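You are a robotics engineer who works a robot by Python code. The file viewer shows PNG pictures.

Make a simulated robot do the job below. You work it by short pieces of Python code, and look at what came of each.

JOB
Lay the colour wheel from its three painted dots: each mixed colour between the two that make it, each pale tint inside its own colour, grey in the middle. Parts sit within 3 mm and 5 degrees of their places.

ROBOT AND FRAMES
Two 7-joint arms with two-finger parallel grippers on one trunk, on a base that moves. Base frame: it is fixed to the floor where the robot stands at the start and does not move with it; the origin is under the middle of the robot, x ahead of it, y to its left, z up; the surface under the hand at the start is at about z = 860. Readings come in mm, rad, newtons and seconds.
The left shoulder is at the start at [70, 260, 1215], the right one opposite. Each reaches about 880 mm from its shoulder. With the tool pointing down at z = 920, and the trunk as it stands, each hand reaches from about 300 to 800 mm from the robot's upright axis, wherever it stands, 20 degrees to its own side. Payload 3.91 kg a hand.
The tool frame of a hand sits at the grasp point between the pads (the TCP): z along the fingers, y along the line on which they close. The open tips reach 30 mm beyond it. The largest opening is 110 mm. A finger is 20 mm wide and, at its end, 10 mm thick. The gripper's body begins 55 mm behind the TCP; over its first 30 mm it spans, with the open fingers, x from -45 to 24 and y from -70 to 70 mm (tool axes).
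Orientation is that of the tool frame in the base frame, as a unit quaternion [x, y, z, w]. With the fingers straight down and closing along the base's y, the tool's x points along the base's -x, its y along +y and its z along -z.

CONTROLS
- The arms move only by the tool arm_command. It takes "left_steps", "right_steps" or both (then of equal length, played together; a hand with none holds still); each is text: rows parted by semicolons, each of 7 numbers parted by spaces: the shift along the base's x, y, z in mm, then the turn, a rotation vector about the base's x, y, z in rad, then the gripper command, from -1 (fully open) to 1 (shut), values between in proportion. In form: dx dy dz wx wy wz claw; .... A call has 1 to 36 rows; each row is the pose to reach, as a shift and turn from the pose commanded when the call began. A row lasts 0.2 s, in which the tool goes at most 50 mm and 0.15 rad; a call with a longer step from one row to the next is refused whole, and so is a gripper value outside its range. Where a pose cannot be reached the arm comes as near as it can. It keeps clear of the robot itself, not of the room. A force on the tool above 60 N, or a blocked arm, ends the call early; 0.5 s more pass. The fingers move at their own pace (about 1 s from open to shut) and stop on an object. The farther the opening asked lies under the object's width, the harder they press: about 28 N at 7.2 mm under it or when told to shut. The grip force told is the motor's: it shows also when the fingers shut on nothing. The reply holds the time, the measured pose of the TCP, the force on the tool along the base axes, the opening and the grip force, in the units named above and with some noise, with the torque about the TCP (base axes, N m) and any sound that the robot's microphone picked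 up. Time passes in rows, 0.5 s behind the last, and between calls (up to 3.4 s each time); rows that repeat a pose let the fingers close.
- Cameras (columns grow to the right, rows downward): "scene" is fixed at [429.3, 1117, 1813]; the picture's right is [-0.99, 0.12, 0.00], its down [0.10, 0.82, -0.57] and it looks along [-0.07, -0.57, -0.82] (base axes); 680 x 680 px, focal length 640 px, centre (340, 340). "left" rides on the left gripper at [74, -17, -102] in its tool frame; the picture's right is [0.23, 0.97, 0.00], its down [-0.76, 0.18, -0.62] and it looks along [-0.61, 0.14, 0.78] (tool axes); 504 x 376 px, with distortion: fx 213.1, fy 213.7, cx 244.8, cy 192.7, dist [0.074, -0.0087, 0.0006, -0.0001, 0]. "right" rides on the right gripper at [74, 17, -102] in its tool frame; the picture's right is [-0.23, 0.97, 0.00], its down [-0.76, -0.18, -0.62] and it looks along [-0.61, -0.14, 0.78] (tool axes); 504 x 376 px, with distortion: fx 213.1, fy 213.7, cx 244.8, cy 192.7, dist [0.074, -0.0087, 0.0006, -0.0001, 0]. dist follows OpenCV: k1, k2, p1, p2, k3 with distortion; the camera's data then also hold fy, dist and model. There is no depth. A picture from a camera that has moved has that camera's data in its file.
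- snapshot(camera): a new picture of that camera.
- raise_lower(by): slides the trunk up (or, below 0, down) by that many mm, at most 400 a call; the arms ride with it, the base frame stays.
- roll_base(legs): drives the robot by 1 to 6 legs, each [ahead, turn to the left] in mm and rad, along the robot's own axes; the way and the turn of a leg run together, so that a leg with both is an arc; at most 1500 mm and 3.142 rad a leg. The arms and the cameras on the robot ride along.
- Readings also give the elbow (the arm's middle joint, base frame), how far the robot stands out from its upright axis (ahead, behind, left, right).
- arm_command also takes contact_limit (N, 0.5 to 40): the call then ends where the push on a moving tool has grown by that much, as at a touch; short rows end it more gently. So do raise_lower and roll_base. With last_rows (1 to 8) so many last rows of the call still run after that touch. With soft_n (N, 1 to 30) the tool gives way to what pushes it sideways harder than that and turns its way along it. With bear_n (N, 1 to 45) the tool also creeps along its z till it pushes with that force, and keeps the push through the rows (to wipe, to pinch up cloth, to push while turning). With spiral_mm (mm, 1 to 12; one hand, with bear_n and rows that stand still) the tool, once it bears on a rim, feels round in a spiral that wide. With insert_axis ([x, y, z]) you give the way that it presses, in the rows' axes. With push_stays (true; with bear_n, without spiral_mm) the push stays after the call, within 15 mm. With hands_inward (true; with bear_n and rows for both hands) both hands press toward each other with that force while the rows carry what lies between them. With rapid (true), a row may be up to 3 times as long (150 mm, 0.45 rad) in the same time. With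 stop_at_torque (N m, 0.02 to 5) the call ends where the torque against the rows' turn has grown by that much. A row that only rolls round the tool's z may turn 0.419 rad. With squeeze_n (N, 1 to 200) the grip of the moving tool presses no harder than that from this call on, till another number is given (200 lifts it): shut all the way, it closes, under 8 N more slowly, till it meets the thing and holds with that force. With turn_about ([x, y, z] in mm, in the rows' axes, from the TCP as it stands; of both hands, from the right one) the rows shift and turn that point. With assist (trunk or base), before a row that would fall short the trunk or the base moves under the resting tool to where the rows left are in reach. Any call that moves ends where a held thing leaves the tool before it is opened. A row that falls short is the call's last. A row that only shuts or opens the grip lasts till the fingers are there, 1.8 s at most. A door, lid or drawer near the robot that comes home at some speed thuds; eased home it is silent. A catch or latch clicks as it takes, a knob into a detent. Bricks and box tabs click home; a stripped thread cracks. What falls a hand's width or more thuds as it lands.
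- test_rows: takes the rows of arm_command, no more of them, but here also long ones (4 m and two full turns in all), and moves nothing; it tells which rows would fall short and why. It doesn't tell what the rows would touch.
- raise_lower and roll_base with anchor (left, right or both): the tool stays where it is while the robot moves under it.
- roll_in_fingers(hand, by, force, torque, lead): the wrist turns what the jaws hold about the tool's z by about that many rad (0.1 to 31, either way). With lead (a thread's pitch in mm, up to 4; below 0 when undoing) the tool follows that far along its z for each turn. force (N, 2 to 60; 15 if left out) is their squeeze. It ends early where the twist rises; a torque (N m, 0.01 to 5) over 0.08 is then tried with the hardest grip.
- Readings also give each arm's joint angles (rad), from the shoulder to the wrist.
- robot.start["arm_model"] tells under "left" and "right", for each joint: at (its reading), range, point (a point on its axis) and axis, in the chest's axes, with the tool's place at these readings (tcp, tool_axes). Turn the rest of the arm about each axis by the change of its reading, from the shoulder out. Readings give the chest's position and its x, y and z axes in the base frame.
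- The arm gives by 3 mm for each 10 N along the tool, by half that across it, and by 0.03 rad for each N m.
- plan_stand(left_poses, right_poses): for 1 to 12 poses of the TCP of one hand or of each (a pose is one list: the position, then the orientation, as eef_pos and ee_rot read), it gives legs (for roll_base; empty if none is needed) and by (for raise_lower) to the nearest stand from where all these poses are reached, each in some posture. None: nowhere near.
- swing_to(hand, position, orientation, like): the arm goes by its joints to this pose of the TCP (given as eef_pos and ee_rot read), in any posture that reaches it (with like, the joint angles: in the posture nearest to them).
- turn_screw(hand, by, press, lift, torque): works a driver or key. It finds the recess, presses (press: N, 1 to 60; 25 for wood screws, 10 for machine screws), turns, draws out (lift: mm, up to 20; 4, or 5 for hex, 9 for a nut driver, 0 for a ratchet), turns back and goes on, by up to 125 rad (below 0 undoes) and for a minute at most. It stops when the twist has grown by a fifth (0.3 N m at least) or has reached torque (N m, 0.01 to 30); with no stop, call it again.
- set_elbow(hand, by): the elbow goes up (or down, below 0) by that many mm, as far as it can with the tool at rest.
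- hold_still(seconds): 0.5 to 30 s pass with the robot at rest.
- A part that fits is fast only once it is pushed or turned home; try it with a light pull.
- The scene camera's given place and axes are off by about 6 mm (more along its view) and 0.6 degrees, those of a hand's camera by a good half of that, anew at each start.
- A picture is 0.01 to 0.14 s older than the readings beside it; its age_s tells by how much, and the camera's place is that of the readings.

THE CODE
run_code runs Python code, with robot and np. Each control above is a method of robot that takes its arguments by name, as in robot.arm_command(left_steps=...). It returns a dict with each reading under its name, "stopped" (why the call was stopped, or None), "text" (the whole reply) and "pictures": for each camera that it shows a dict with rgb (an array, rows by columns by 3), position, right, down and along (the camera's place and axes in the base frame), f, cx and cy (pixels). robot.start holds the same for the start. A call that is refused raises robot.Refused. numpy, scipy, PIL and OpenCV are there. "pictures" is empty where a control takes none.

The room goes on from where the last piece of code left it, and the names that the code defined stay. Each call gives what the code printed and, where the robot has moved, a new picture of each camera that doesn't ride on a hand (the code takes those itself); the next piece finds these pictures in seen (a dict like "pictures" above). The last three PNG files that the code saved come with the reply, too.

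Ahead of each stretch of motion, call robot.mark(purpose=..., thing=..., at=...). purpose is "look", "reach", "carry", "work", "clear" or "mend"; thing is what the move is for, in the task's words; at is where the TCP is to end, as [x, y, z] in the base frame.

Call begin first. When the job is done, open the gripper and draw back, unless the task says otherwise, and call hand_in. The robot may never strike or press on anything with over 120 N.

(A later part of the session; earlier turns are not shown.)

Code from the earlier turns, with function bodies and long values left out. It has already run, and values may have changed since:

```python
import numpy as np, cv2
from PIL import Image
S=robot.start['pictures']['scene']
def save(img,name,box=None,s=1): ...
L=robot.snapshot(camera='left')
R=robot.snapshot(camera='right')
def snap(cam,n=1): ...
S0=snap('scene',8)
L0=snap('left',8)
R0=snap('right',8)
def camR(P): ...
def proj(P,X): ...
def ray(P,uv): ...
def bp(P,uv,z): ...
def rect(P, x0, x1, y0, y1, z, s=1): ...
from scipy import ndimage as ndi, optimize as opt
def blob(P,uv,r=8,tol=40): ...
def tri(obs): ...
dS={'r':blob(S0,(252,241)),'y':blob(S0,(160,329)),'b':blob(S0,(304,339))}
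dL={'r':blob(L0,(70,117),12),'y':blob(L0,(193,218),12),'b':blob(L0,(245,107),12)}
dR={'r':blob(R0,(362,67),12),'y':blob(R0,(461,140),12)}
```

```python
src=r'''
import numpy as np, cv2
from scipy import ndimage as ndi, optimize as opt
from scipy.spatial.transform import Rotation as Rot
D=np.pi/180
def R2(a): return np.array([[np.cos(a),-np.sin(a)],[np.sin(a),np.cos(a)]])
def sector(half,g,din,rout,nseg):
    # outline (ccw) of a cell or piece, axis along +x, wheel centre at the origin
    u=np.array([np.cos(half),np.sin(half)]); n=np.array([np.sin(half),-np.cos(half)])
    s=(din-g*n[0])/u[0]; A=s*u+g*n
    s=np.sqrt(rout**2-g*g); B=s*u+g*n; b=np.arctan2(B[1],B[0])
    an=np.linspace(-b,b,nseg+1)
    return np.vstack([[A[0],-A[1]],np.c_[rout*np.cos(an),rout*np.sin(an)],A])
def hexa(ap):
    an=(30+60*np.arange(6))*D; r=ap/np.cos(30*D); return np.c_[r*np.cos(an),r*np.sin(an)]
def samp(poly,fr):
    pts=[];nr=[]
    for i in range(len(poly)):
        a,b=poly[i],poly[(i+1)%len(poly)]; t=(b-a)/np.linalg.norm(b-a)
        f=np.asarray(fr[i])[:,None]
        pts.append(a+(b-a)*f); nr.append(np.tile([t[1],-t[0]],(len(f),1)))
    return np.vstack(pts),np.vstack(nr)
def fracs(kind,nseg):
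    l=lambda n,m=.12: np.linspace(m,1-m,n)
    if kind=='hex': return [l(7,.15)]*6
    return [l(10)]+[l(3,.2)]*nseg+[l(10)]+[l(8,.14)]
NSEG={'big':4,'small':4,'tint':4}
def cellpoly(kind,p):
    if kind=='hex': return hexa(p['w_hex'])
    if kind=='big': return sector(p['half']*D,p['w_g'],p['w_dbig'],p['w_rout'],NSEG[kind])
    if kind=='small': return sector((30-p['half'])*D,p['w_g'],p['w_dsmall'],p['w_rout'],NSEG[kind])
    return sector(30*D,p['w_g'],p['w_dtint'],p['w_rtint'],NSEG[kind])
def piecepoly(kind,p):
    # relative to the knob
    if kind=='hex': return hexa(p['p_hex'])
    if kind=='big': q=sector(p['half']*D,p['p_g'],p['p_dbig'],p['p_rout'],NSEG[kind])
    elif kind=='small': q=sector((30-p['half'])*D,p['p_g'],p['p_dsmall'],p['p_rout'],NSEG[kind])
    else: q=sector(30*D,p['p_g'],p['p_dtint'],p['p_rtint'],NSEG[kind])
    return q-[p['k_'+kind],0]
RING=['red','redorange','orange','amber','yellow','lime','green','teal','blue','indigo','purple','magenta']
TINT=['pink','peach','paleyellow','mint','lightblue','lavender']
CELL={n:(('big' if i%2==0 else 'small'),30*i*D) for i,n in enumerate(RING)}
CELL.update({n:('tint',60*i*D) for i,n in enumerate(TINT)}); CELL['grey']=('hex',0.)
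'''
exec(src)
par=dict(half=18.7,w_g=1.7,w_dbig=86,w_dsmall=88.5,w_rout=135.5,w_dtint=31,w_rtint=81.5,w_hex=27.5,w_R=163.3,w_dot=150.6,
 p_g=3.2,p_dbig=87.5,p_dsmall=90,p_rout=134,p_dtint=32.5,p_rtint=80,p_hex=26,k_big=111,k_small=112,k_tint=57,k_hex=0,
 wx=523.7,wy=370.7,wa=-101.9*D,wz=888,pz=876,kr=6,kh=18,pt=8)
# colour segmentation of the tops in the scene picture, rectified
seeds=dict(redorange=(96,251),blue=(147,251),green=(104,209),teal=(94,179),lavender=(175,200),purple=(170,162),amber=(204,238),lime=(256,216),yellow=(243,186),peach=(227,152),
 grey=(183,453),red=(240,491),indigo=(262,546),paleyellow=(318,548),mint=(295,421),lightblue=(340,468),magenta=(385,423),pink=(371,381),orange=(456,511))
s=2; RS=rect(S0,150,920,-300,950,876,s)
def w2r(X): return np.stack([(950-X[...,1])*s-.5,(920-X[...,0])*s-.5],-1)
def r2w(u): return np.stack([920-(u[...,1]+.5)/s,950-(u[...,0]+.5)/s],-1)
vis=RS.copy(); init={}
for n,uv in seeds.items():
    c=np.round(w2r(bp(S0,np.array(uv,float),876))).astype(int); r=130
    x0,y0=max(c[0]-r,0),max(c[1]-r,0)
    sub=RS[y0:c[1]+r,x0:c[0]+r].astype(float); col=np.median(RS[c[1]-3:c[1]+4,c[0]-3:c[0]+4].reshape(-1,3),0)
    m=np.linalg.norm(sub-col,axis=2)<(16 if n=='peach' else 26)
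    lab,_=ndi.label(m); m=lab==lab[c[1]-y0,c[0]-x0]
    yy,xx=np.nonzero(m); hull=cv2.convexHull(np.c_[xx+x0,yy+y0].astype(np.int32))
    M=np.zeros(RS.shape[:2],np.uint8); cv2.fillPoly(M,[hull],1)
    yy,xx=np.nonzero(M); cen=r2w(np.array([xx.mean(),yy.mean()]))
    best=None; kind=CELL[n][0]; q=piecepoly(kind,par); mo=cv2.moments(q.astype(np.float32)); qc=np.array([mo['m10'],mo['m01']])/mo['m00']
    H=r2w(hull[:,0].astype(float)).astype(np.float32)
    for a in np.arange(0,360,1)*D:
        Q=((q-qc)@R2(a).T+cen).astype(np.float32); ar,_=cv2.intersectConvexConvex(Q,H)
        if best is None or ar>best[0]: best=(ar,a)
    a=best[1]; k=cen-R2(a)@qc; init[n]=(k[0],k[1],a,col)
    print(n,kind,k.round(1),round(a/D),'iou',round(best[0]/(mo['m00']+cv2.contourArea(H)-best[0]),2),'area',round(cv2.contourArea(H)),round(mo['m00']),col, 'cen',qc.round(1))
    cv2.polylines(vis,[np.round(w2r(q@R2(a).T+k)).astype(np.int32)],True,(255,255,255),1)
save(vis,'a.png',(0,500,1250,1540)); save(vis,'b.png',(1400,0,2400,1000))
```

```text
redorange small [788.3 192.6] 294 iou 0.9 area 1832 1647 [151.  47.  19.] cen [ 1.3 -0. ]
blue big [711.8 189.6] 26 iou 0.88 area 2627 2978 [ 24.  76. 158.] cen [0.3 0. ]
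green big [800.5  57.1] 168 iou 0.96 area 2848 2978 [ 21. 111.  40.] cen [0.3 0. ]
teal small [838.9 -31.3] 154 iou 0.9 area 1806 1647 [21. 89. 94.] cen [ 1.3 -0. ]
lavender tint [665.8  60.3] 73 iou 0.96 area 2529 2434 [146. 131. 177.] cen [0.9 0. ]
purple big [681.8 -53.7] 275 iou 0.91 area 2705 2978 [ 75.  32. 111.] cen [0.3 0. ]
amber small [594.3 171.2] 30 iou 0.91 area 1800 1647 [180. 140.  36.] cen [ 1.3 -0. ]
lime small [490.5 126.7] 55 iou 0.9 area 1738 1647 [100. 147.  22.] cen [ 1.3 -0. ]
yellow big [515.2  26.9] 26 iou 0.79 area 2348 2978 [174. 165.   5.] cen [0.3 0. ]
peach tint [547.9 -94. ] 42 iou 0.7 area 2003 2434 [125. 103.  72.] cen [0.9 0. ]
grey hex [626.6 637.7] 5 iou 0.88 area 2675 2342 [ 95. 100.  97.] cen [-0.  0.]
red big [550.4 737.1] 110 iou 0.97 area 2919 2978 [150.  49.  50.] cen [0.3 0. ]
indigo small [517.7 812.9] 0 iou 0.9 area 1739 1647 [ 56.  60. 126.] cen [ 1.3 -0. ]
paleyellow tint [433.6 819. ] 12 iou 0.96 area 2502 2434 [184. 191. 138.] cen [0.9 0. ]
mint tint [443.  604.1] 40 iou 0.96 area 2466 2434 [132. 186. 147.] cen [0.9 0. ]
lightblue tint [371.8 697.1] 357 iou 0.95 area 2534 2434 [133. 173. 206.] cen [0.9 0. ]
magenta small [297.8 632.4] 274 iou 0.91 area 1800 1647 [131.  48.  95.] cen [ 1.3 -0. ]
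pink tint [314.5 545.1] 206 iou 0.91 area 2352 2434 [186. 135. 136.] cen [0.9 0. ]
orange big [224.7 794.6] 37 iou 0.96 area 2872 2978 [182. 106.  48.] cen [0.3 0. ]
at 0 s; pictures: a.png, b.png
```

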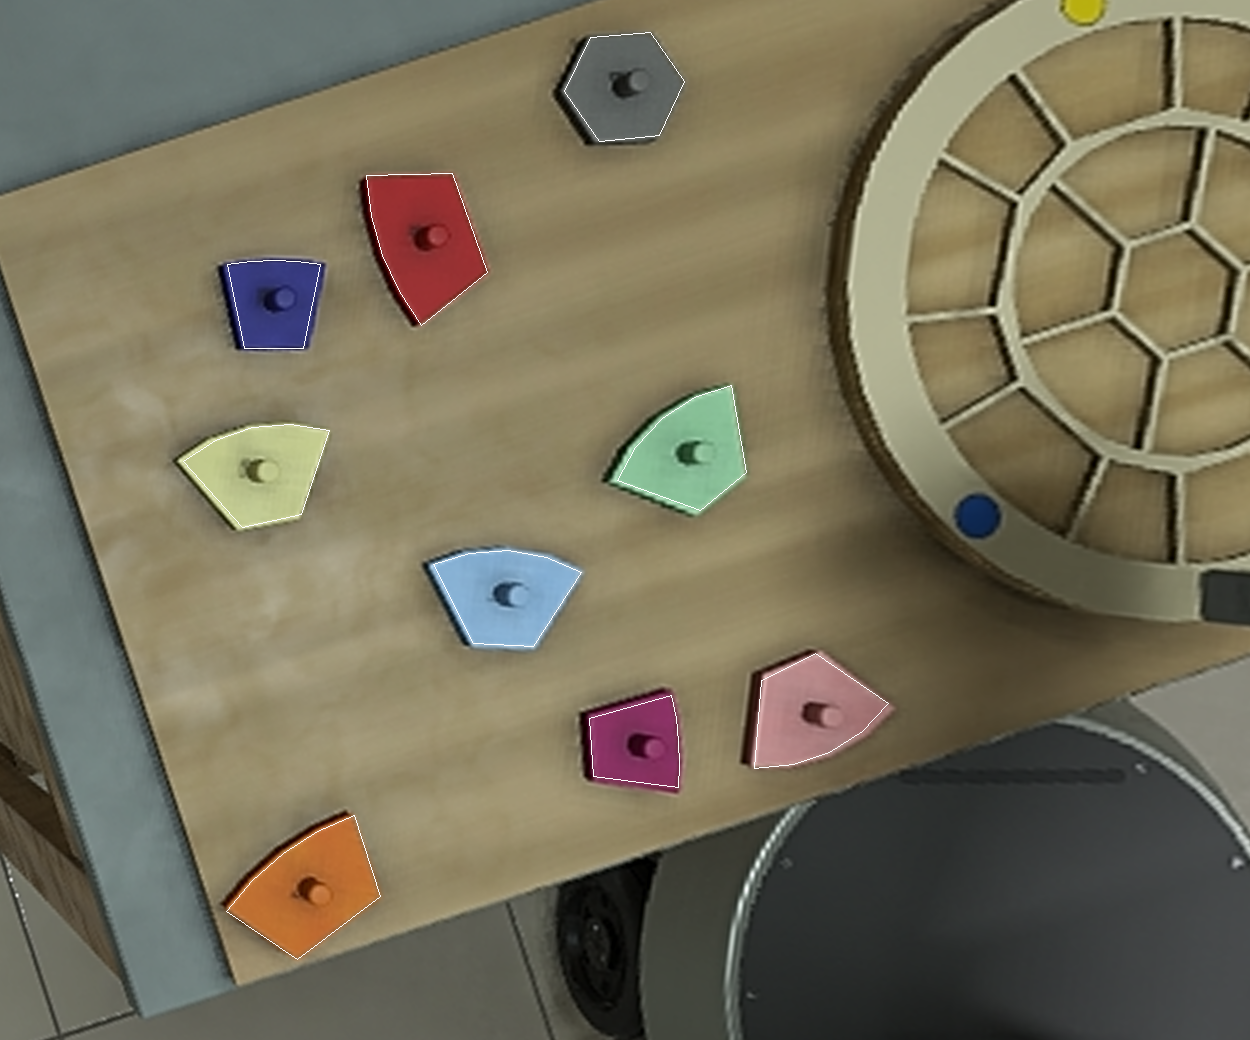

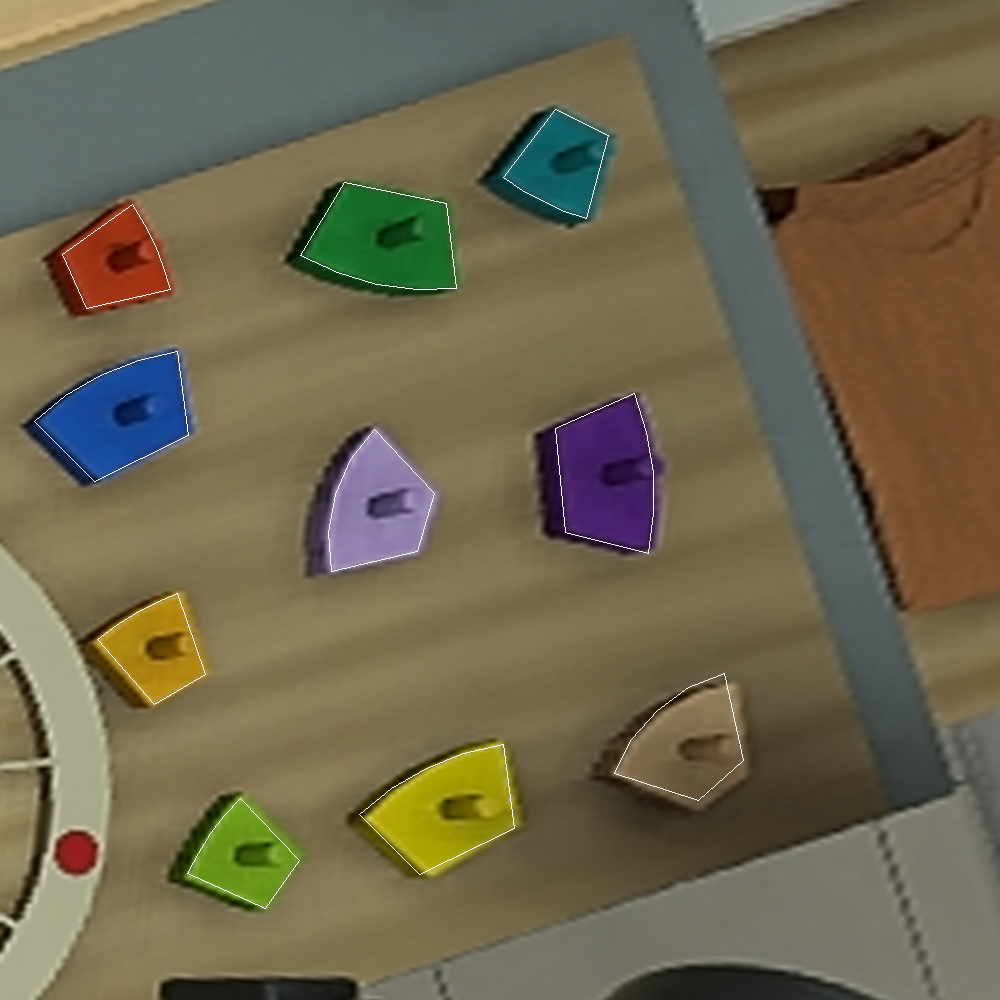

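```python
src2=r'''
def toolR(q): return Rot.from_quat(q).as_matrix()
def corr(P,X,cam,vid=None):
    Q=dict(P); R=camR(P)
    d=np.array([X.get(f'c_{cam}_{i}',0.) for i in range(6)])
    pos=P['position']+d[:3]@R; R=Rot.from_rotvec(d[3:]*1e-3).as_matrix()@R
    if vid is not None:
        e=np.array([X.get(f'v_{vid}_{i}',0.) for i in range(6)]); pos=pos+e[:3]; R=R@Rot.from_rotvec(e[3:]*1e-3).as_matrix().T
    Q['position']=pos; Q['right'],Q['down'],Q['along']=R; return Q
def to3(p,z): return np.c_[p,np.full(len(p),z)]
def objframe(o,X,V):
    # returns R,t with z=0 at the top face
    if o[0]=='wheel':
        k=o[1]; return Rot.from_rotvec([0,0,X[k+'a']]).as_matrix(),np.array([X[k+'x'],X[k+'y'],X['wz']])
    n,where=o[1],o[2]; k=n+'@'+where
    if where.startswith('hand'):
        R=Rot.from_rotvec([X[k+'_rx']*1e-3,X[k+'_ry']*1e-3,0]).as_matrix()@np.diag([-1.,1,-1])@Rot.from_rotvec([0,0,X[k+'_a']]).as_matrix()
        t=np.array([X[k+'_x'],X[k+'_y'],X[k+'_z']])
        return V['R']@R,V['R']@t+V['t']
    z=X['pz'] if where.startswith('tab') else X['qz']
    return Rot.from_rotvec([0,0,X[k+'_a']]).as_matrix(),np.array([X[k+'_x'],X[k+'_y'],z])
def local(o,X):
    # points, outward normals (away from the top face), class
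    if o[0]=='wheel':
        Ps=[];Ns=[];C=[]; cache={}
        for n,(kind,a) in CELL.items():
            if kind not in cache: cache[kind]=samp(cellpoly(kind,X),fracs(kind,NSEG.get(kind,0)))
            p,nr=cache[kind]; Ps.append(p@R2(a).T); Ns.append(-nr@R2(a).T); C+=[0]*len(p)
        an=np.arange(0,360,20)*D; u=np.c_[np.cos(an),np.sin(an)]
        for a in (0,120,240):
            Ps.append(X['w_dot']*np.array([np.cos(a*D),np.sin(a*D)])+X['w_dr']*u); Ns.append(-u); C+=[1]*len(u)
        return to3(np.vstack(Ps),0),to3(np.vstack(Ns),0),np.array(C)
    kind=CELL[o[1]][0]
    p,nr=samp(piecepoly(kind,X),fracs(kind,NSEG.get(kind,0)))
    an=np.arange(0,360,22.5)*D; u=np.c_[np.cos(an),np.sin(an)]
    return np.vstack([to3(p,0),to3(p,-X['pt']),to3(u*X['kr'],X['kh'])]),to3(np.vstack([nr,nr,u]),0),np.array([2]*len(p)+[3]*len(p)+[4]*len(u))
def hullmask(P,pts,M):
    c=(pts-P['position'])@camR(P).T
    ok=(c[:,2]>5)&(np.hypot(c[:,0],c[:,1])<2.0*c[:,2])
    if ok.sum()<3: return
    h=cv2.convexHull(np.round(proj(P,pts[ok])*4).astype(np.int32)); cv2.fillPoly(M,[h],1,shift=2)
def boxpts(lo,hi,n=5):
    g=np.meshgrid(*[np.linspace(a,b,n) for a,b in zip(lo,hi)]); return np.stack([a.ravel() for a in g],1)
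def gripmask(V,P):
    M=np.zeros(P['rgb'].shape[:2],np.uint8)
    if V['cam']=='scene': return M
    w=V['w']/2
    for sg in(1,-1):
        for lo,hi in(([-10.5,w-1,0],[10.5,w+13,31]),([-11,w-1,-30],[11,w+21,3]),([-14,w-1,-60],[14,w+27,-28])):
            b=boxpts(lo,hi)*[1,sg,1]; hullmask(P,b@V['R'].T+V['t'],M)
    for y in np.arange(-75,75,10):
        hullmask(P,boxpts([-45,y,-85],[26,y+10,-53])@V['R'].T+V['t'],M)
    M[300:]=1
    return M
def piecemask(o,X,V,P,M,body=True,knob=True):
    R,t=objframe(o,X,V); q=piecepoly(CELL[o[1]][0],X)
    if body: hullmask(P,np.vstack([to3(q,0),to3(q,-X['pt'])])@R.T+t,M)
    an=np.arange(0,360,22.5)*D; u=np.c_[np.cos(an),np.sin(an)]*X['kr']
    if knob: hullmask(P,np.vstack([to3(u,0),to3(u,X['kh'])])@R.T+t,M)
def measure(V,X,rng=2.5,only=None):
    P=corr(V['P'],X,V['cam'],V['id']); H,W=P['rgb'].shape[:2]
    if 'co' not in V: V['co']=[ndi.spline_filter(ndi.gaussian_filter(P['rgb'][...,c].astype(np.float32),.5),output=np.float32) for c in range(3)]
    G=gripmask(V,P)
    if 'extra' in V: G=G|V['extra']
    V.setdefault('m',{})
    for o in V['objs']:
        if only is not None and o not in only: continue
        M=G.copy(); held=o[0]=='piece' and o[2].startswith('hand')
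        for o2 in V['objs']+V.get('occ',[]):
            if o2!=o and o2[0]=='piece' and not held:
                piecemask(o2,X,V,P,M,body=(o[0]=='wheel' or o2[2].startswith('hand')))
        M=cv2.dilate(M,np.ones((5,5),np.uint8))
        R,t=objframe(o,X,V); p,nr,cl=local(o,X); p=p@R.T+t; nr=nr@R.T
        c=(p-P['position'])@camR(P).T; ok=(c[:,2]>20)&(np.hypot(c[:,0],c[:,1])<1.5*c[:,2])
        uv=proj(P,p); tg=proj(P,p+np.cross(R[:,2],nr)*.5)-uv; tg/=np.linalg.norm(tg,axis=1)[:,None]+1e-9
        n=np.c_[tg[:,1],-tg[:,0]]; n*=np.sign(((proj(P,p+nr*.5)-uv)*n).sum(1))[:,None]
        ok&=(uv[:,0]>5)&(uv[:,0]<W-6)&(uv[:,1]>6)&(uv[:,1]<H-6)
        iu=np.clip(np.nan_to_num(np.round(uv)),0,[W-1,H-1]).astype(int); ok&=M[iu[:,1],iu[:,0]]==0
        wid=((proj(P,p-R[:,2]*X['pt'])-uv)*n).sum(1)   # side wall's width in px, if seen
        if o[0]=='piece':
            K=np.zeros_like(M); piecemask(o,X,V,P,K,body=False); K=cv2.dilate(K,np.ones((5,5),np.uint8))
            ok&=(cl==4)|(K[iu[:,1],iu[:,0]]==0)
            ok&=(cl!=3)|((wid>3)&o[2].startswith('tab'))
            ok&=(cl!=2)|(wid<.5)|(wid>2.5)
            ok&=(cl!=4)|((wid>2)&(not held))
        idx=np.nonzero(ok)[0]
        if len(idx)<6: V['m'].pop(o,None); continue
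        ss=np.arange(-rng-2.5,rng+2.51,.25); prof=0
        for k in(-.8,0,.8):
            xy=uv[idx,None]+ss[None,:,None]*n[idx,None]+k*tg[idx,None]
            prof=prof+np.stack([ndi.map_coordinates(a,[xy[...,1],xy[...,0]],order=3,prefilter=False,mode='nearest') for a in V['co']],-1)/3
        dI=np.gradient(prof,.25,axis=1); c_=cl[idx]
        g=np.linalg.norm(dI,axis=2)
        g[c_==0]=np.maximum(-(dI[c_==0]@[.35,.62,.7]),0)
        top=None
        if o[0]=='piece':
            q=piecepoly(CELL[o[1]][0],X); q=np.vstack([q*.6,(q+np.roll(q,1,0))*.33]); u=np.round(proj(P,to3(q,0)@R.T+t)).astype(int)
            u=u[(u[:,0]>=0)&(u[:,0]<W)&(u[:,1]>=0)&(u[:,1]<H)]; u=u[(M|K)[u[:,1],u[:,0]]==0]
            if len(u)==0: V['m'].pop(o,None); continue
            top=np.median(P['rgb'][u[:,1],u[:,0]].astype(float),0)
        out=[]
        for j,i in enumerate(idx):
            gj=g[j]; best=None
            for k in range(8,len(ss)-8):
                if gj[k]>=gj[k-1] and gj[k]>gj[k+1] and abs(ss[k])<=rng and gj[k]>(3 if cl[i]==4 else 4):
                    sc=min(gj[k],25)*np.exp(-.5*(ss[k]/rng)**2)
                    if cl[i]==2:
                        e=np.linalg.norm(prof[j,k-8]-top)/np.linalg.norm(top)
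                        if e>.3: continue
                        sc*=np.exp(-(e/.2)**2)
                    if cl[i]==0:
                        cc=prof[j,k-5]
                        if cc[2]<.68*cc[0] or cc[1]<70: continue
                    if best is None or sc>best[0]: best=(sc,k)
            if best:
                k=best[1]; s_=ss[k]+.25*.5*(gj[k-1]-gj[k+1])/(gj[k-1]-2*gj[k]+gj[k+1]-1e-9)
                out.append((i,*(uv[i]+s_*n[i]),*n[i],min(1,gj[k]/12)*(.5 if cl[i]==3 else 1)))
        if len(out)>=6: V['m'][o]=np.array(out)
        else: V['m'].pop(o,None)
def resid(V,X,o,P=None,loc=None):
    m=V['m'][o]; P=P or corr(V['P'],X,V['cam'],V['id']); R,t=objframe(o,X,V); p=(loc or local(o,X))[0][m[:,0].astype(int)]
    return ((proj(P,p@R.T+t)-m[:,1:3])*m[:,3:5]).sum(1)
class Track(dict):
    def __init__(s,d): super().__init__(d); s.used=set()
    def __getitem__(s,k): s.used.add(k); return super().__getitem__(k)
    def get(s,k,d=None): s.used.add(k); return super().get(k,d)
def solve(Vs,X,free,prior={},it=4,sig=.35,only=None):
    ix={k:i for i,k in enumerate(free)}; N=len(free)
    for k in free: X.setdefault(k,0.)
    for _ in range(it):
        A=np.zeros((N,N)); b=np.zeros(N)
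        for V in Vs:
            for o in V['m']:
                if only is not None and o not in only: continue
                T=Track(X); r=resid(V,T,o); ks=[k for k in T.used if k in ix]
                if not ks: continue
                T2=Track(X); loc=local(o,T2); P=corr(V['P'],X,V['cam'],V['id'])
                J=np.zeros((len(r),len(ks)))
                for j,k in enumerate(ks):
                    h=1e-5 if k.endswith('a') else 1e-3; x=X[k]; X[k]=x+h
                    J[:,j]=(resid(V,X,o,None if k[:2] in('c_','v_') else P,None if k in T2.used else loc)-r)/h; X[k]=x
                w=V['m'][o][:,5]**2/(1+(r/(1.5*sig))**2)/sig**2*V.get('wt',1)
                ii=[ix[k] for k in ks]; A[np.ix_(ii,ii)]+=J.T@(J*w[:,None]); b[ii]-=J.T@(w*r)
        for k,(mu,s_) in prior.items():
            if k in ix: A[ix[k],ix[k]]+=1/s_**2; b[ix[k]]-=(X[k]-mu)/s_**2
        A+=np.eye(N)*1e-3; d=np.linalg.solve(A,b)
        for k in free: X[k]+=d[ix[k]]
    return dict(zip(free,np.sqrt(np.diag(np.linalg.inv(A)))))
def show(V,X,name,box=None,s=3):
    P=corr(V['P'],X,V['cam'],V['id']); im=cv2.resize(P['rgb'],None,fx=s,fy=s,interpolation=cv2.INTER_CUBIC)
    f=lambda uv: np.round(((uv+.5)*s-.5)*4).astype(np.int32)
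    for o,m in V['m'].items():
        r=resid(V,X,o); q=m[:,1:3]+r[:,None]*m[:,3:5]
        for a,e in zip(q,r): cv2.circle(im,tuple(f(a).tolist()),5,(0,255,255) if abs(e)<.7 else (255,0,255),-1,cv2.LINE_AA,2)
    cs,_=cv2.findContours(gripmask(V,P),cv2.RETR_LIST,cv2.CHAIN_APPROX_NONE)
    cv2.polylines(im,[c*s+s//2 for c in cs],True,(255,255,0),1)
    save(im,name,None if box is None else tuple(int(v*s) for v in box))
def rms(V,X): return {(o[1]):(len(m),round(float(np.median(abs(resid(V,X,o)))),2)) for o,m in V['m'].items()}
'''
exec(src2)
X=dict(par); X.update(w_dr=11,half=18.3,p_g=2.7)
for n,v in init.items(): X[n+'@tab_x'],X[n+'@tab_y'],X[n+'@tab_a']=v[:3]
st=robot.start
allp=[('piece',n,'tab') for n in init]; WH=('wheel','w')
VS=dict(P=S0,cam='scene',id='s0',objs=[WH]+allp)
VL=dict(P=L0,cam='left',id='l0',objs=[WH]+allp,R=toolR(st['left_ee_rot']),t=np.array(st['left_eef_pos']),w=110)
VR=dict(P=R0,cam='right',id='r0',objs=[WH]+allp,R=toolR(st['right_ee_rot']),t=np.array(st['right_eef_pos']),w=110)
SHAPE=['half','w_g','w_dbig','w_dsmall','w_rout','w_dtint','w_rtint','w_hex','w_dot','w_dr','p_g','p_dbig','p_dsmall','p_rout','p_dtint','p_rtint','p_hex','k_big','k_small','k_tint','kr','kh','pt']
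POSE=[n+'@tab_'+c for n in init for c in 'xya']
PR={k:(X[k],3) for k in SHAPE}
for rg in(2.5,2,1.5):
    measure(VS,X,rg); solve([VS],X,SHAPE+POSE+['wx','wy','wa'],PR)
print(rms(VS,X)); print({k:round(X[k],2) for k in SHAPE+['wx','wy','wa']})
show(VS,X,'a.png',(60,110,500,600))
```

```text
{'w': (813, 0.1), 'redorange': (20, 0.03), 'blue': (40, 0.06), 'green': (27, 0.09), 'teal': (27, 0.04), 'lavender': (37, 0.05), 'purple': (23, 0.15), 'amber': (28, 0.02), 'lime': (23, 0.08), 'yellow': (21, 0.04), 'peach': (20, 0.04), 'grey': (24, 0.06), 'red': (30, 0.08), 'indigo': (30, 0.22), 'paleyellow': (27, 0.05), 'mint': (21, 0.05), 'lightblue': (29, 0.06), 'magenta': (25, 0.11), 'pink': (26, 0.03), 'orange': (29, 0.16)}
{'half': np.float64(18.0), 'w_g': np.float64(1.69), 'w_dbig': np.float64(86.49), 'w_dsmall': np.float64(89.02), 'w_rout': np.float64(135.03), 'w_dtint': np.float64(30.8), 'w_rtint': np.float64(82.0), 'w_hex': np.float64(27.5), 'w_dot': np.float64(149.52), 'w_dr': np.float64(11.33), 'p_g': np.float64(2.07), 'p_dbig': np.float64(86.74), 'p_dsmall': np.float64(88.99), 'p_rout': np.float64(134.14), 'p_dtint': np.float64(31.17), 'p_rtint': np.float64(81.27), 'p_hex': np.float64(27.22), 'k_big': np.float64(111.09), 'k_small': np.float64(112.8), 'k_tint': np.float64(57.99), 'kr': np.float64(4.94), 'kh': np.float64(15.59), 'pt': np.float64(8.0), 'wx': np.float64(523.39), 'wy': np.float64(370.2), 'wa': np.float64(-1.78)}
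at 0 s; pictures: a.png
```

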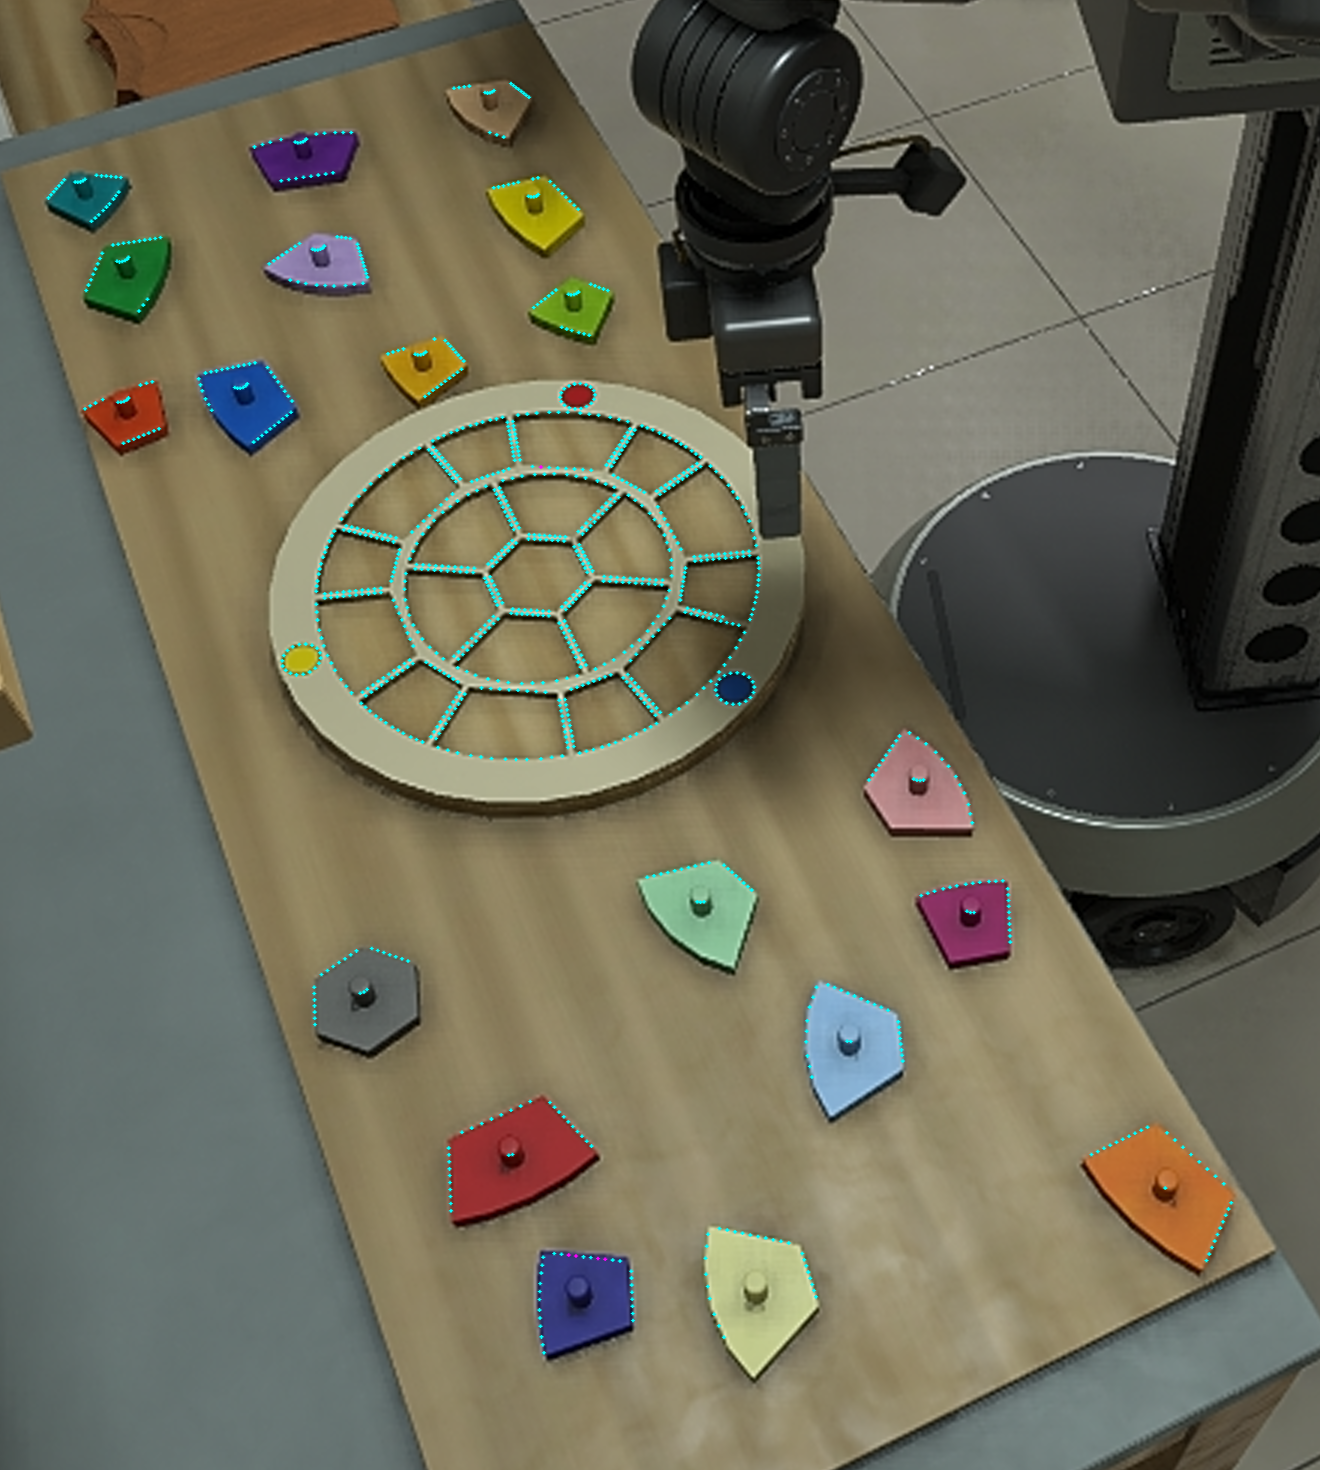

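```python
CAMS=lambda c:[f'c_{c}_{i}' for i in range(6)]
PRC={}
for c,sp,sr in(('scene',5,8),('left',2.5,5),('right',2.5,5)):
    for i in range(6): PRC[f'c_{c}_{i}']=(0,sp if i<3 else sr)
PRC['c_scene_2']=(0,9)
ks=CAMS('scene')+CAMS('left')+CAMS('right')+['wx','wy','wa','wz']
dot=lambda X,k: np.r_[np.array([X['wx'],X['wy']])+R2(X['wa']+{'r':0,'y':120,'b':240}[k]*D)@[X['w_dot'],0],X['wz']]
def f(v):
    Y=dict(X); Y.update(zip(ks,v)); r=[]
    for P,c,dd in((S0,'scene',dS),(L0,'left',dL),(R0,'right',dR)):
        for k,uv in dd.items(): r+=list((proj(corr(P,Y,c),dot(Y,k))-uv)/.3)
    r+=[(Y[k]-m)/s_ for k,(m,s_) in PRC.items()]
    return r
so=opt.least_squares(f,[X.get(k,0.) for k in ks]); old=dict(X); X.update(zip(ks,so.x)); print(so.cost,{k:round(X[k],2) for k in ks})
Sc=corr(S0,X,'scene'); X['pz']=X['wz']-12
for n in init:
    uv=proj(S0,np.array([old[n+'@tab_x'],old[n+'@tab_y'],old['pz']])); p=bp(Sc,uv,X['pz']); X[n+'@tab_x'],X[n+'@tab_y']=p[:2]
VIEWS=[VS,VL,VR]; PR.update(PRC)
for rg in(4,3,2.5,2,1.5,1.5):
    for V in VIEWS: measure(V,X,min(rg,2) if V is VS else rg)
    sd=solve(VIEWS,X,(SHAPE if rg<3 else [])+POSE+ks+['pz'],PR,it=3,sig=.35 if rg<3 else 1)
for V in VIEWS: print(rms(V,X))
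print({k:(round(float(X[k]),2),round(float(sd[k]),2)) for k in SHAPE+ks+['pz']})
show(VL,X,'a.png',(0,0,504,260)); show(VR,X,'b.png',(100,0,504,260))
```

```text
4.5347857088601815 {'c_scene_0': np.float64(2.32), 'c_scene_1': np.float64(-4.02), 'c_scene_2': np.float64(-1.92), 'c_scene_3': np.float64(-0.76), 'c_scene_4': np.float64(-3.28), 'c_scene_5': np.float64(-9.48), 'c_left_0': np.float64(-0.96), 'c_left_1': np.float64(0.48), 'c_left_2': np.float64(2.88), 'c_left_3': np.float64(3.55), 'c_left_4': np.float64(-3.85), 'c_left_5': np.float64(3.44), 'c_right_0': np.float64(0.7), 'c_right_1': np.float64(-0.68), 'c_right_2': np.float64(-2.15), 'c_right_3': np.float64(-1.68), 'c_right_4': np.float64(-2.68), 'c_right_5': np.float64(-2.78), 'wx': np.float64(516.23), 'wy': np.float64(366.47), 'wa': np.float64(-1.79), 'wz': np.float64(893.12)}
{'w': (814, 0.07), 'redorange': (29, 0.05), 'blue': (50, 0.1), 'green': (43, 0.06), 'teal': (39, 0.04), 'lavender': (50, 0.08), 'purple': (31, 0.12), 'amber': (39, 0.04), 'lime': (36, 0.07), 'yellow': (36, 0.07), 'peach': (28, 0.08), 'grey': (33, 0.07), 'red': (31, 0.07), 'indigo': (28, 0.19), 'paleyellow': (29, 0.1), 'mint': (22, 0.04), 'lightblue': (31, 0.07), 'magenta': (34, 0.18), 'pink': (36, 0.07), 'orange': (31, 0.13)}
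{'w': (585, 0.08), 'amber': (6, 0.03), 'lime': (28, 0.1), 'grey': (34, 0.07), 'indigo': (24, 0.07), 'paleyellow': (56, 0.1), 'mint': (25, 0.05), 'lightblue': (45, 0.03), 'magenta': (58, 0.07), 'pink': (27, 0.07)}
{'w': (501, 0.16), 'redorange': (19, 0.02), 'blue': (22, 0.17), 'lavender': (25, 0.07), 'purple': (26, 0.06), 'amber': (15, 0.07), 'lime': (22, 0.1), 'yellow': (22, 0.04), 'peach': (30, 0.08), 'green': (8, 0.07)}
{'half': (18.0, 0.01), 'w_g': (1.76, 0.02), 'w_dbig': (86.86, 0.41), 'w_dsmall': (89.37, 0.42), 'w_rout': (135.6, 0.63), 'w_dtint': (31.1, 0.15), 'w_rtint': (82.31, 0.39), 'w_hex': (27.46, 0.14), 'w_dot': (150.27, 0.7), 'w_dr': (11.23, 0.08), 'p_g': (2.05, 0.21), 'p_dbig': (87.04, 0.82), 'p_dsmall': (89.28, 0.86), 'p_rout': (134.83, 0.92), 'p_dtint': (31.38, 0.44), 'p_rtint': (81.67, 0.5), 'p_hex': (27.37, 0.16), 'k_big': (111.48, 0.87), 'k_small': (113.26, 0.9), 'k_tint': (58.18, 0.48), 'kr': (4.88, 0.17), 'kh': (15.48, 0.26), 'pt': (9.7, 0.2), 'c_scene_0': (4.46, 2.66), 'c_scene_1': (-3.71, 2.35), 'c_scene_2': (-3.67, 4.64), 'c_scene_3': (0.86, 0.51), 'c_scene_4': (0.16, 1.59), 'c_scene_5': (-11.17, 2.21), 'c_left_0': (-1.54, 1.77), 'c_left_1': (0.38, 1.7), 'c_left_2': (5.05, 1.68), 'c_left_3': (3.73, 0.73), 'c_left_4': (-3.57, 1.72), 'c_left_5': (2.63, 2.09), 'c_right_0': (0.57, 2.01), 'c_right_1': (-0.29, 1.81), 'c_right_2': (-4.01, 1.75), 'c_right_3': (4.02, 0.95), 'c_right_4': (2.02, 1.77), 'c_right_5': (1.52, 2.12), 'wx': (518.54, 1.8), 'wy': (365.92, 1.71), 'wa': (-1.79, 0.0), 'wz': (889.91, 2.42), 'pz': (879.77, 2.46)}
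at 0 s; pictures: a.png, b.png
```

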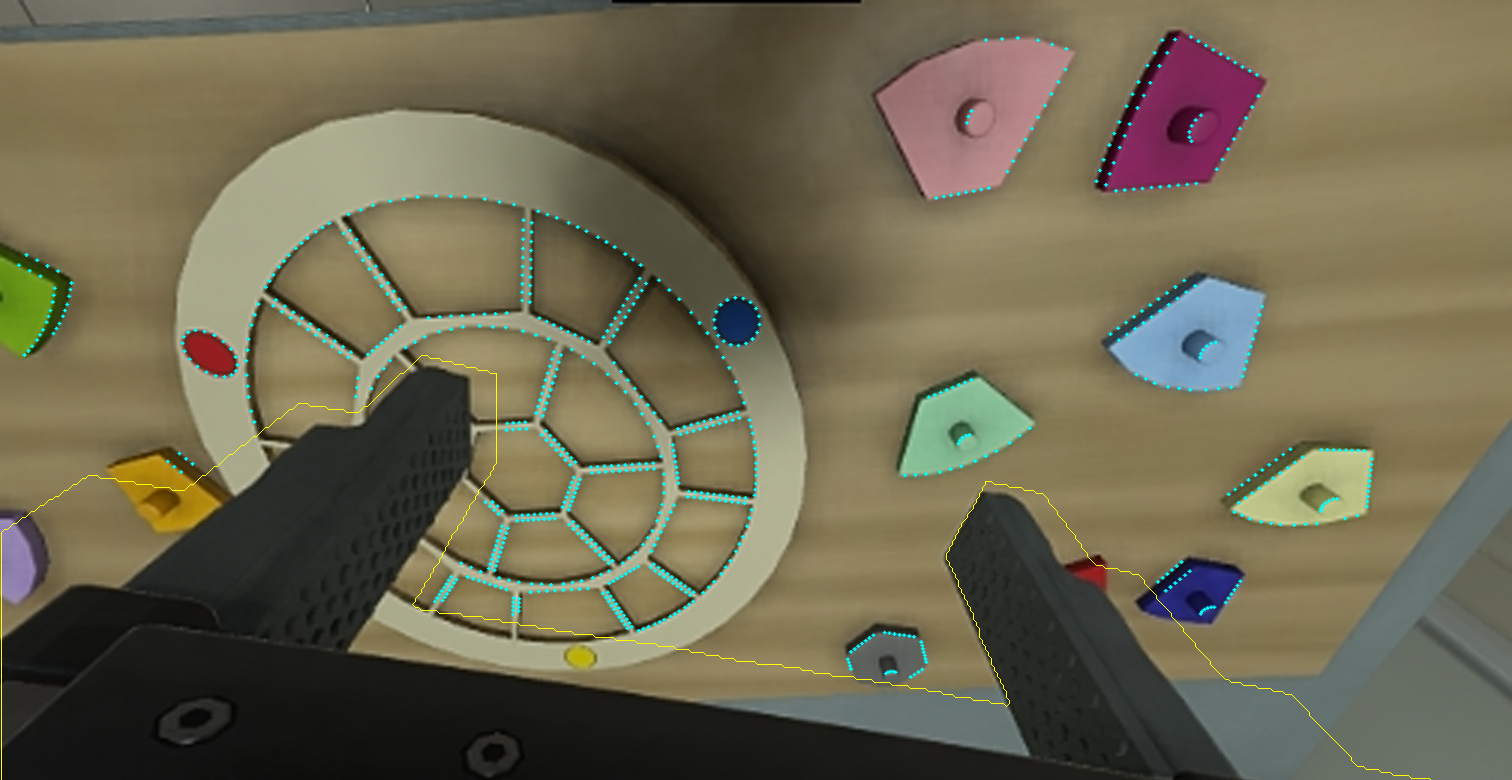

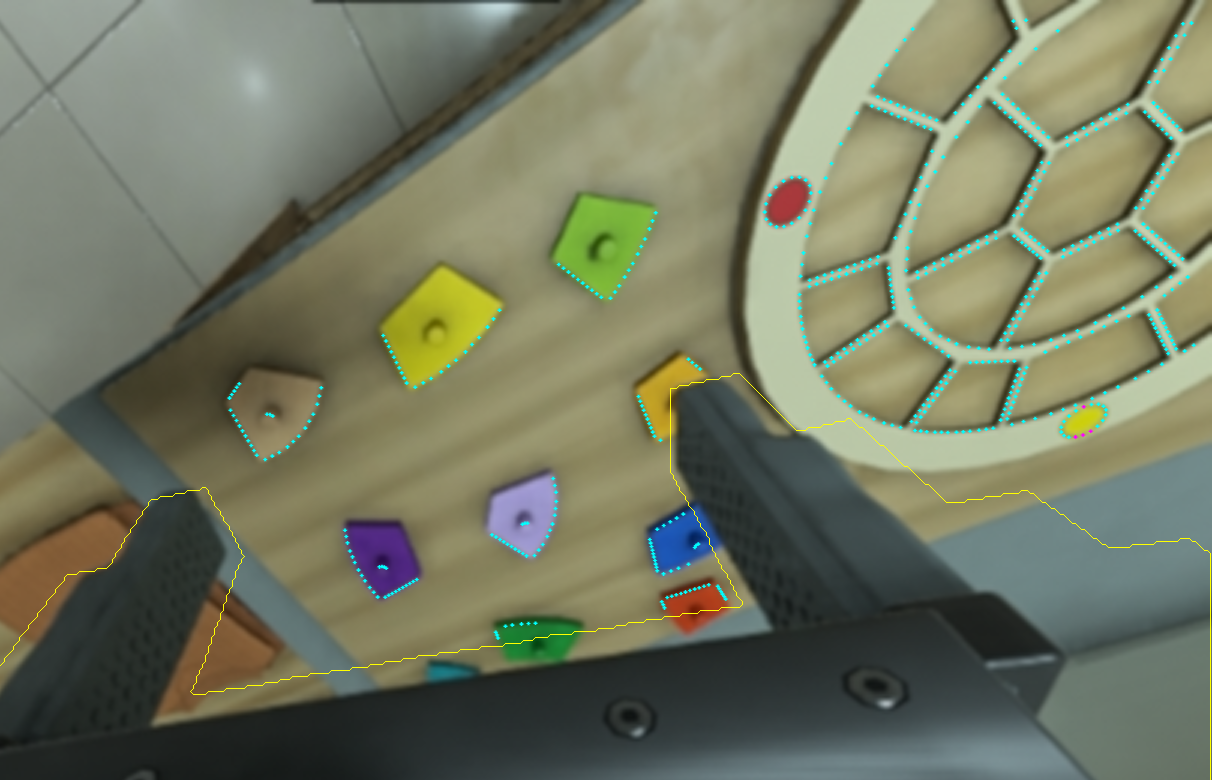

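```python
AM=robot.start['arm_model']
def fk(h,q,full=False):
    m=AM[h]; R=np.eye(3); t=np.zeros(3); ax=[];pt=[]
    for i in range(7):
        a=np.array(m['axis'][i]); a=a/np.linalg.norm(a); p=np.array(m['point'][i])
        ax.append(R@a); pt.append(R@p+t)
        Ri=Rot.from_rotvec(a*(q[i]-m['at'][i])).as_matrix(); t=R@(p-Ri@p)+t; R=R@Ri
    T=R@np.array(m['tcp'])+t; TR=R@np.array(m['tool_axes']).T
    return (T,TR,np.array(ax),np.array(pt)) if full else (T,TR)
def Rdown(psi): return Rot.from_rotvec([0,0,psi]).as_matrix()@np.diag([-1.,1,-1])
Sc=corr(S0,X,'scene')
e=bp(Sc,np.array([[233,109],[501,560],[300,680],[59,680],[3,385],[484,525],[222,657],[62,167],[234,119]],float),866.); print(e.round(0))
hd=np.arctan2(*(e[1]-e[0])[[1,0]])-np.pi/2; print('heading',hd/D)
nv=np.array([np.cos(hd),np.sin(hd)]); tv=np.array([-nv[1],nv[0]])
print('edge n',(e[:,:2]@nv).round(),'t',(e[:,:2]@tv).round())
W=np.array([X['wx'],X['wy']]); print('wheel',W@nv,W@tv)
def target(n,X=X,w='w'):
    kind,a=CELL[n]; a=a+X[w+'a']; return np.array([X[w+'x'],X[w+'y']])+R2(a)@[X['k_'+kind],0],a
wrap=lambda a,m=2*np.pi:(a+m/2)%m-m/2
HAND={}
for n in init:
    p=np.array([X[n+'@tab_x'],X[n+'@tab_y']]); T,a=target(n); HAND[n]='left' if p@tv>W@tv else 'right'
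    print(n,HAND[n],p.round(1),round(p@nv),round(p@tv),'->',round(T@nv),round(T@tv),'turn',round(wrap(a-X[n+'@tab_a'],60*D if n=='grey' else 2*np.pi)/D))
def ikfam(h,p,N=14,seed=0):
    # postures (tool down, any yaw) that reach p in chest axes
    m=AM[h]; lo,hi=np.array(m['range']).T; rs=np.random.RandomState(seed); out=[]
    for k in range(N):
        q0=lo[:6]+(hi-lo)[:6]*rs.uniform(.1,.9,6)
        def f(q):
            T,R=fk(h,np.r_[q,0]); return np.r_[T-p,300*R[:2,2],300*(R[2,2]+1)]
        s_=opt.least_squares(f,q0,bounds=(lo[:6],hi[:6]),max_nfev=40)
        if s_.cost<.5:
            T,R,ax,pt=fk(h,np.r_[s_.x,0],True); out.append((s_.x.round(2),round(np.arctan2(-R[1,0],-R[0,0])/D),pt[3].round()))
    return out
for h,p in(('right',[455,0,-285]),('right',[640,-480,-300]),('right',[555,60,-285]),('left',[305,240,-300]),('left',[455,0,-285]),('left',[600,430,-300])):
    print(h,p)
    for o in ikfam(h,np.array(p,float),10): print('   ',*o)
```

```text
[[ 510. -248.  866.]
 [ 162.  881.  866.]
 [ 469.  998.  866.]
 [ 786.  955.  866.]
 [ 935.  476.  866.]
 [ 173.  828.  866.]
 [ 570.  956.  866.]
 [ 898.  -90.  866.]
 [ 509. -209.  866.]]
heading 17.103892949513178
edge n [ 414.  414.  741. 1032. 1034.  409.  826.  831.  425.] t [-387.  795.  816.  682.  180.  740.  746. -350. -349.]
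wheel 603.2269546095852 197.23535463635469
redorange right [783.3 183.6] 803 -55 -> 604 84 turn -6
blue right [706.7 181.7] 729 -34 -> 547 293 turn 111
green right [794.1  48.3] 773 -187 -> 658 294 turn -90
teal right [831.2 -40.1] 783 -283 -> 602 310 turn -45
lavender right [658.9  55.5] 646 -141 -> 545 197 turn 126
purple right [673.6 -61.5] 626 -257 -> 492 196 turn -77
amber right [588.9 167.7] 612 -13 -> 702 141 turn -42
lime right [484.5 124.9] 500 -23 -> 701 255 turn -8
yellow right [507.3  21.4] 491 -129 -> 715 198 turn -12
peach right [535.7 -99.3] 483 -252 -> 633 147 turn -78
grey left [624.  634.7] 783 423 -> 603 197 turn 15
red left [548.8 735. ] 741 541 -> 548 100 turn 149
indigo left [518.3 810.7] 734 622 -> 505 253 turn 168
paleyellow left [432.8 820. ] 655 656 -> 661 198 turn 7
mint left [439.8 604.9] 598 449 -> 632 248 turn 40
lightblue left [370.3 697.2] 559 557 -> 574 247 turn 140
magenta left [294.7 631.7] 467 517 -> 506 140 turn -46
pink left [310.1 544.1] 456 429 -> 575 147 turn 56
orange left [224.5 796.6] 449 695 -> 660 101 turn -79
right [455, 0, -285]
    [ 1.7  -0.01 -1.83  1.72 -1.3   0.09] -171 [ 446. -227.   42.]
    [ 1.61  0.01 -1.69  1.69 -1.45  0.02] -173 [ 448. -233.   10.]
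    [ 1.6   0.01 -1.68  1.69 -1.46  0.01] -174 [ 448. -233.    7.]
    [ 1.61  0.01 -1.69  1.69 -1.45  0.02] -173 [ 448. -233.   10.]
right [640, -480, -300]
    [ 1.78  0.54 -2.51  0.91 -0.95  0.63] 118 [ 403. -438.   43.]
    [1.61 0.18 1.96 0.64 1.35 0.34] -139 [ 437. -356.    1.]
    [ 1.57  0.54 -1.85  0.56 -1.42  0.23] 92 [ 409. -431.   -8.]
    [1.81 0.21 2.54 0.99 0.74 0.7 ] -170 [ 432. -358.   61.]
    [ 1.55  0.54 -1.76  0.5  -1.46  0.17] 89 [ 411. -427.  -13.]
    [1.76 0.19 2.41 0.93 0.91 0.64] -162 [ 435. -353.   48.]
    [ 0.87  0.29  0.22  1.09  0.04 -2.  ] -23 [ 365. -375. -210.]
    [ 1.14  0.31 -0.32  0.49  1.47 -1.99] -92 [ 413. -367. -124.]
    [ 0.88  0.27  0.32  1.09 -0.2  -2.  ] -13 [ 367. -370. -209.]
right [555, 60, -285]
    [ 1.75 -0.27 -2.07  1.08 -1.15  0.41] 170 [ 424. -132.   51.]
    [ 1.67 -0.25 -1.88  1.   -1.33  0.26] 163 [ 428. -137.   25.]
    [ 1.61 -0.25 -1.74  0.94 -1.44  0.13] 159 [ 429. -138.    7.]
left [305, 240, -300]
left [455, 0, -285]
    [ 1.7  -0.01 -1.83  1.72 -1.3   0.09] 171 [446. 227.  42.]
    [ 1.61  0.01 -1.69  1.7  -1.45  0.02] 173 [448. 233.  11.]
    [ 1.6   0.01 -1.67  1.69 -1.47  0.01] 174 [449. 233.   7.]
    [ 1.61  0.01 -1.69  1.7  -1.45  0.02] 173 [448. 233.  10.]
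left [600, 430, -300]
    [ 1.87  0.62 -2.43  1.29 -0.96  0.41] -129 [382. 465.  70.]
    [ 1.73 -0.06  2.08  1.24  1.15  0.31] 159 [447. 263.  45.]
    [ 1.59  0.72 -1.76  1.14 -1.42  0.09] -114 [374. 487.   0.]
    [1.91 0.06 2.53 1.35 0.65 0.52] 176 [433. 301. 102.]
    [ 1.55  0.72 -1.67  1.12 -1.46  0.04] -113 [374. 487.  -8.]
    [ 1.55  0.72 -1.67  1.12 -1.46  0.03] -113 [374. 487.  -9.]
    [ 1.84 -0.    2.34  1.31  0.88  0.45] 168 [440. 282.  81.]
at 0 s; pictures: none, as the robot has not moved
```

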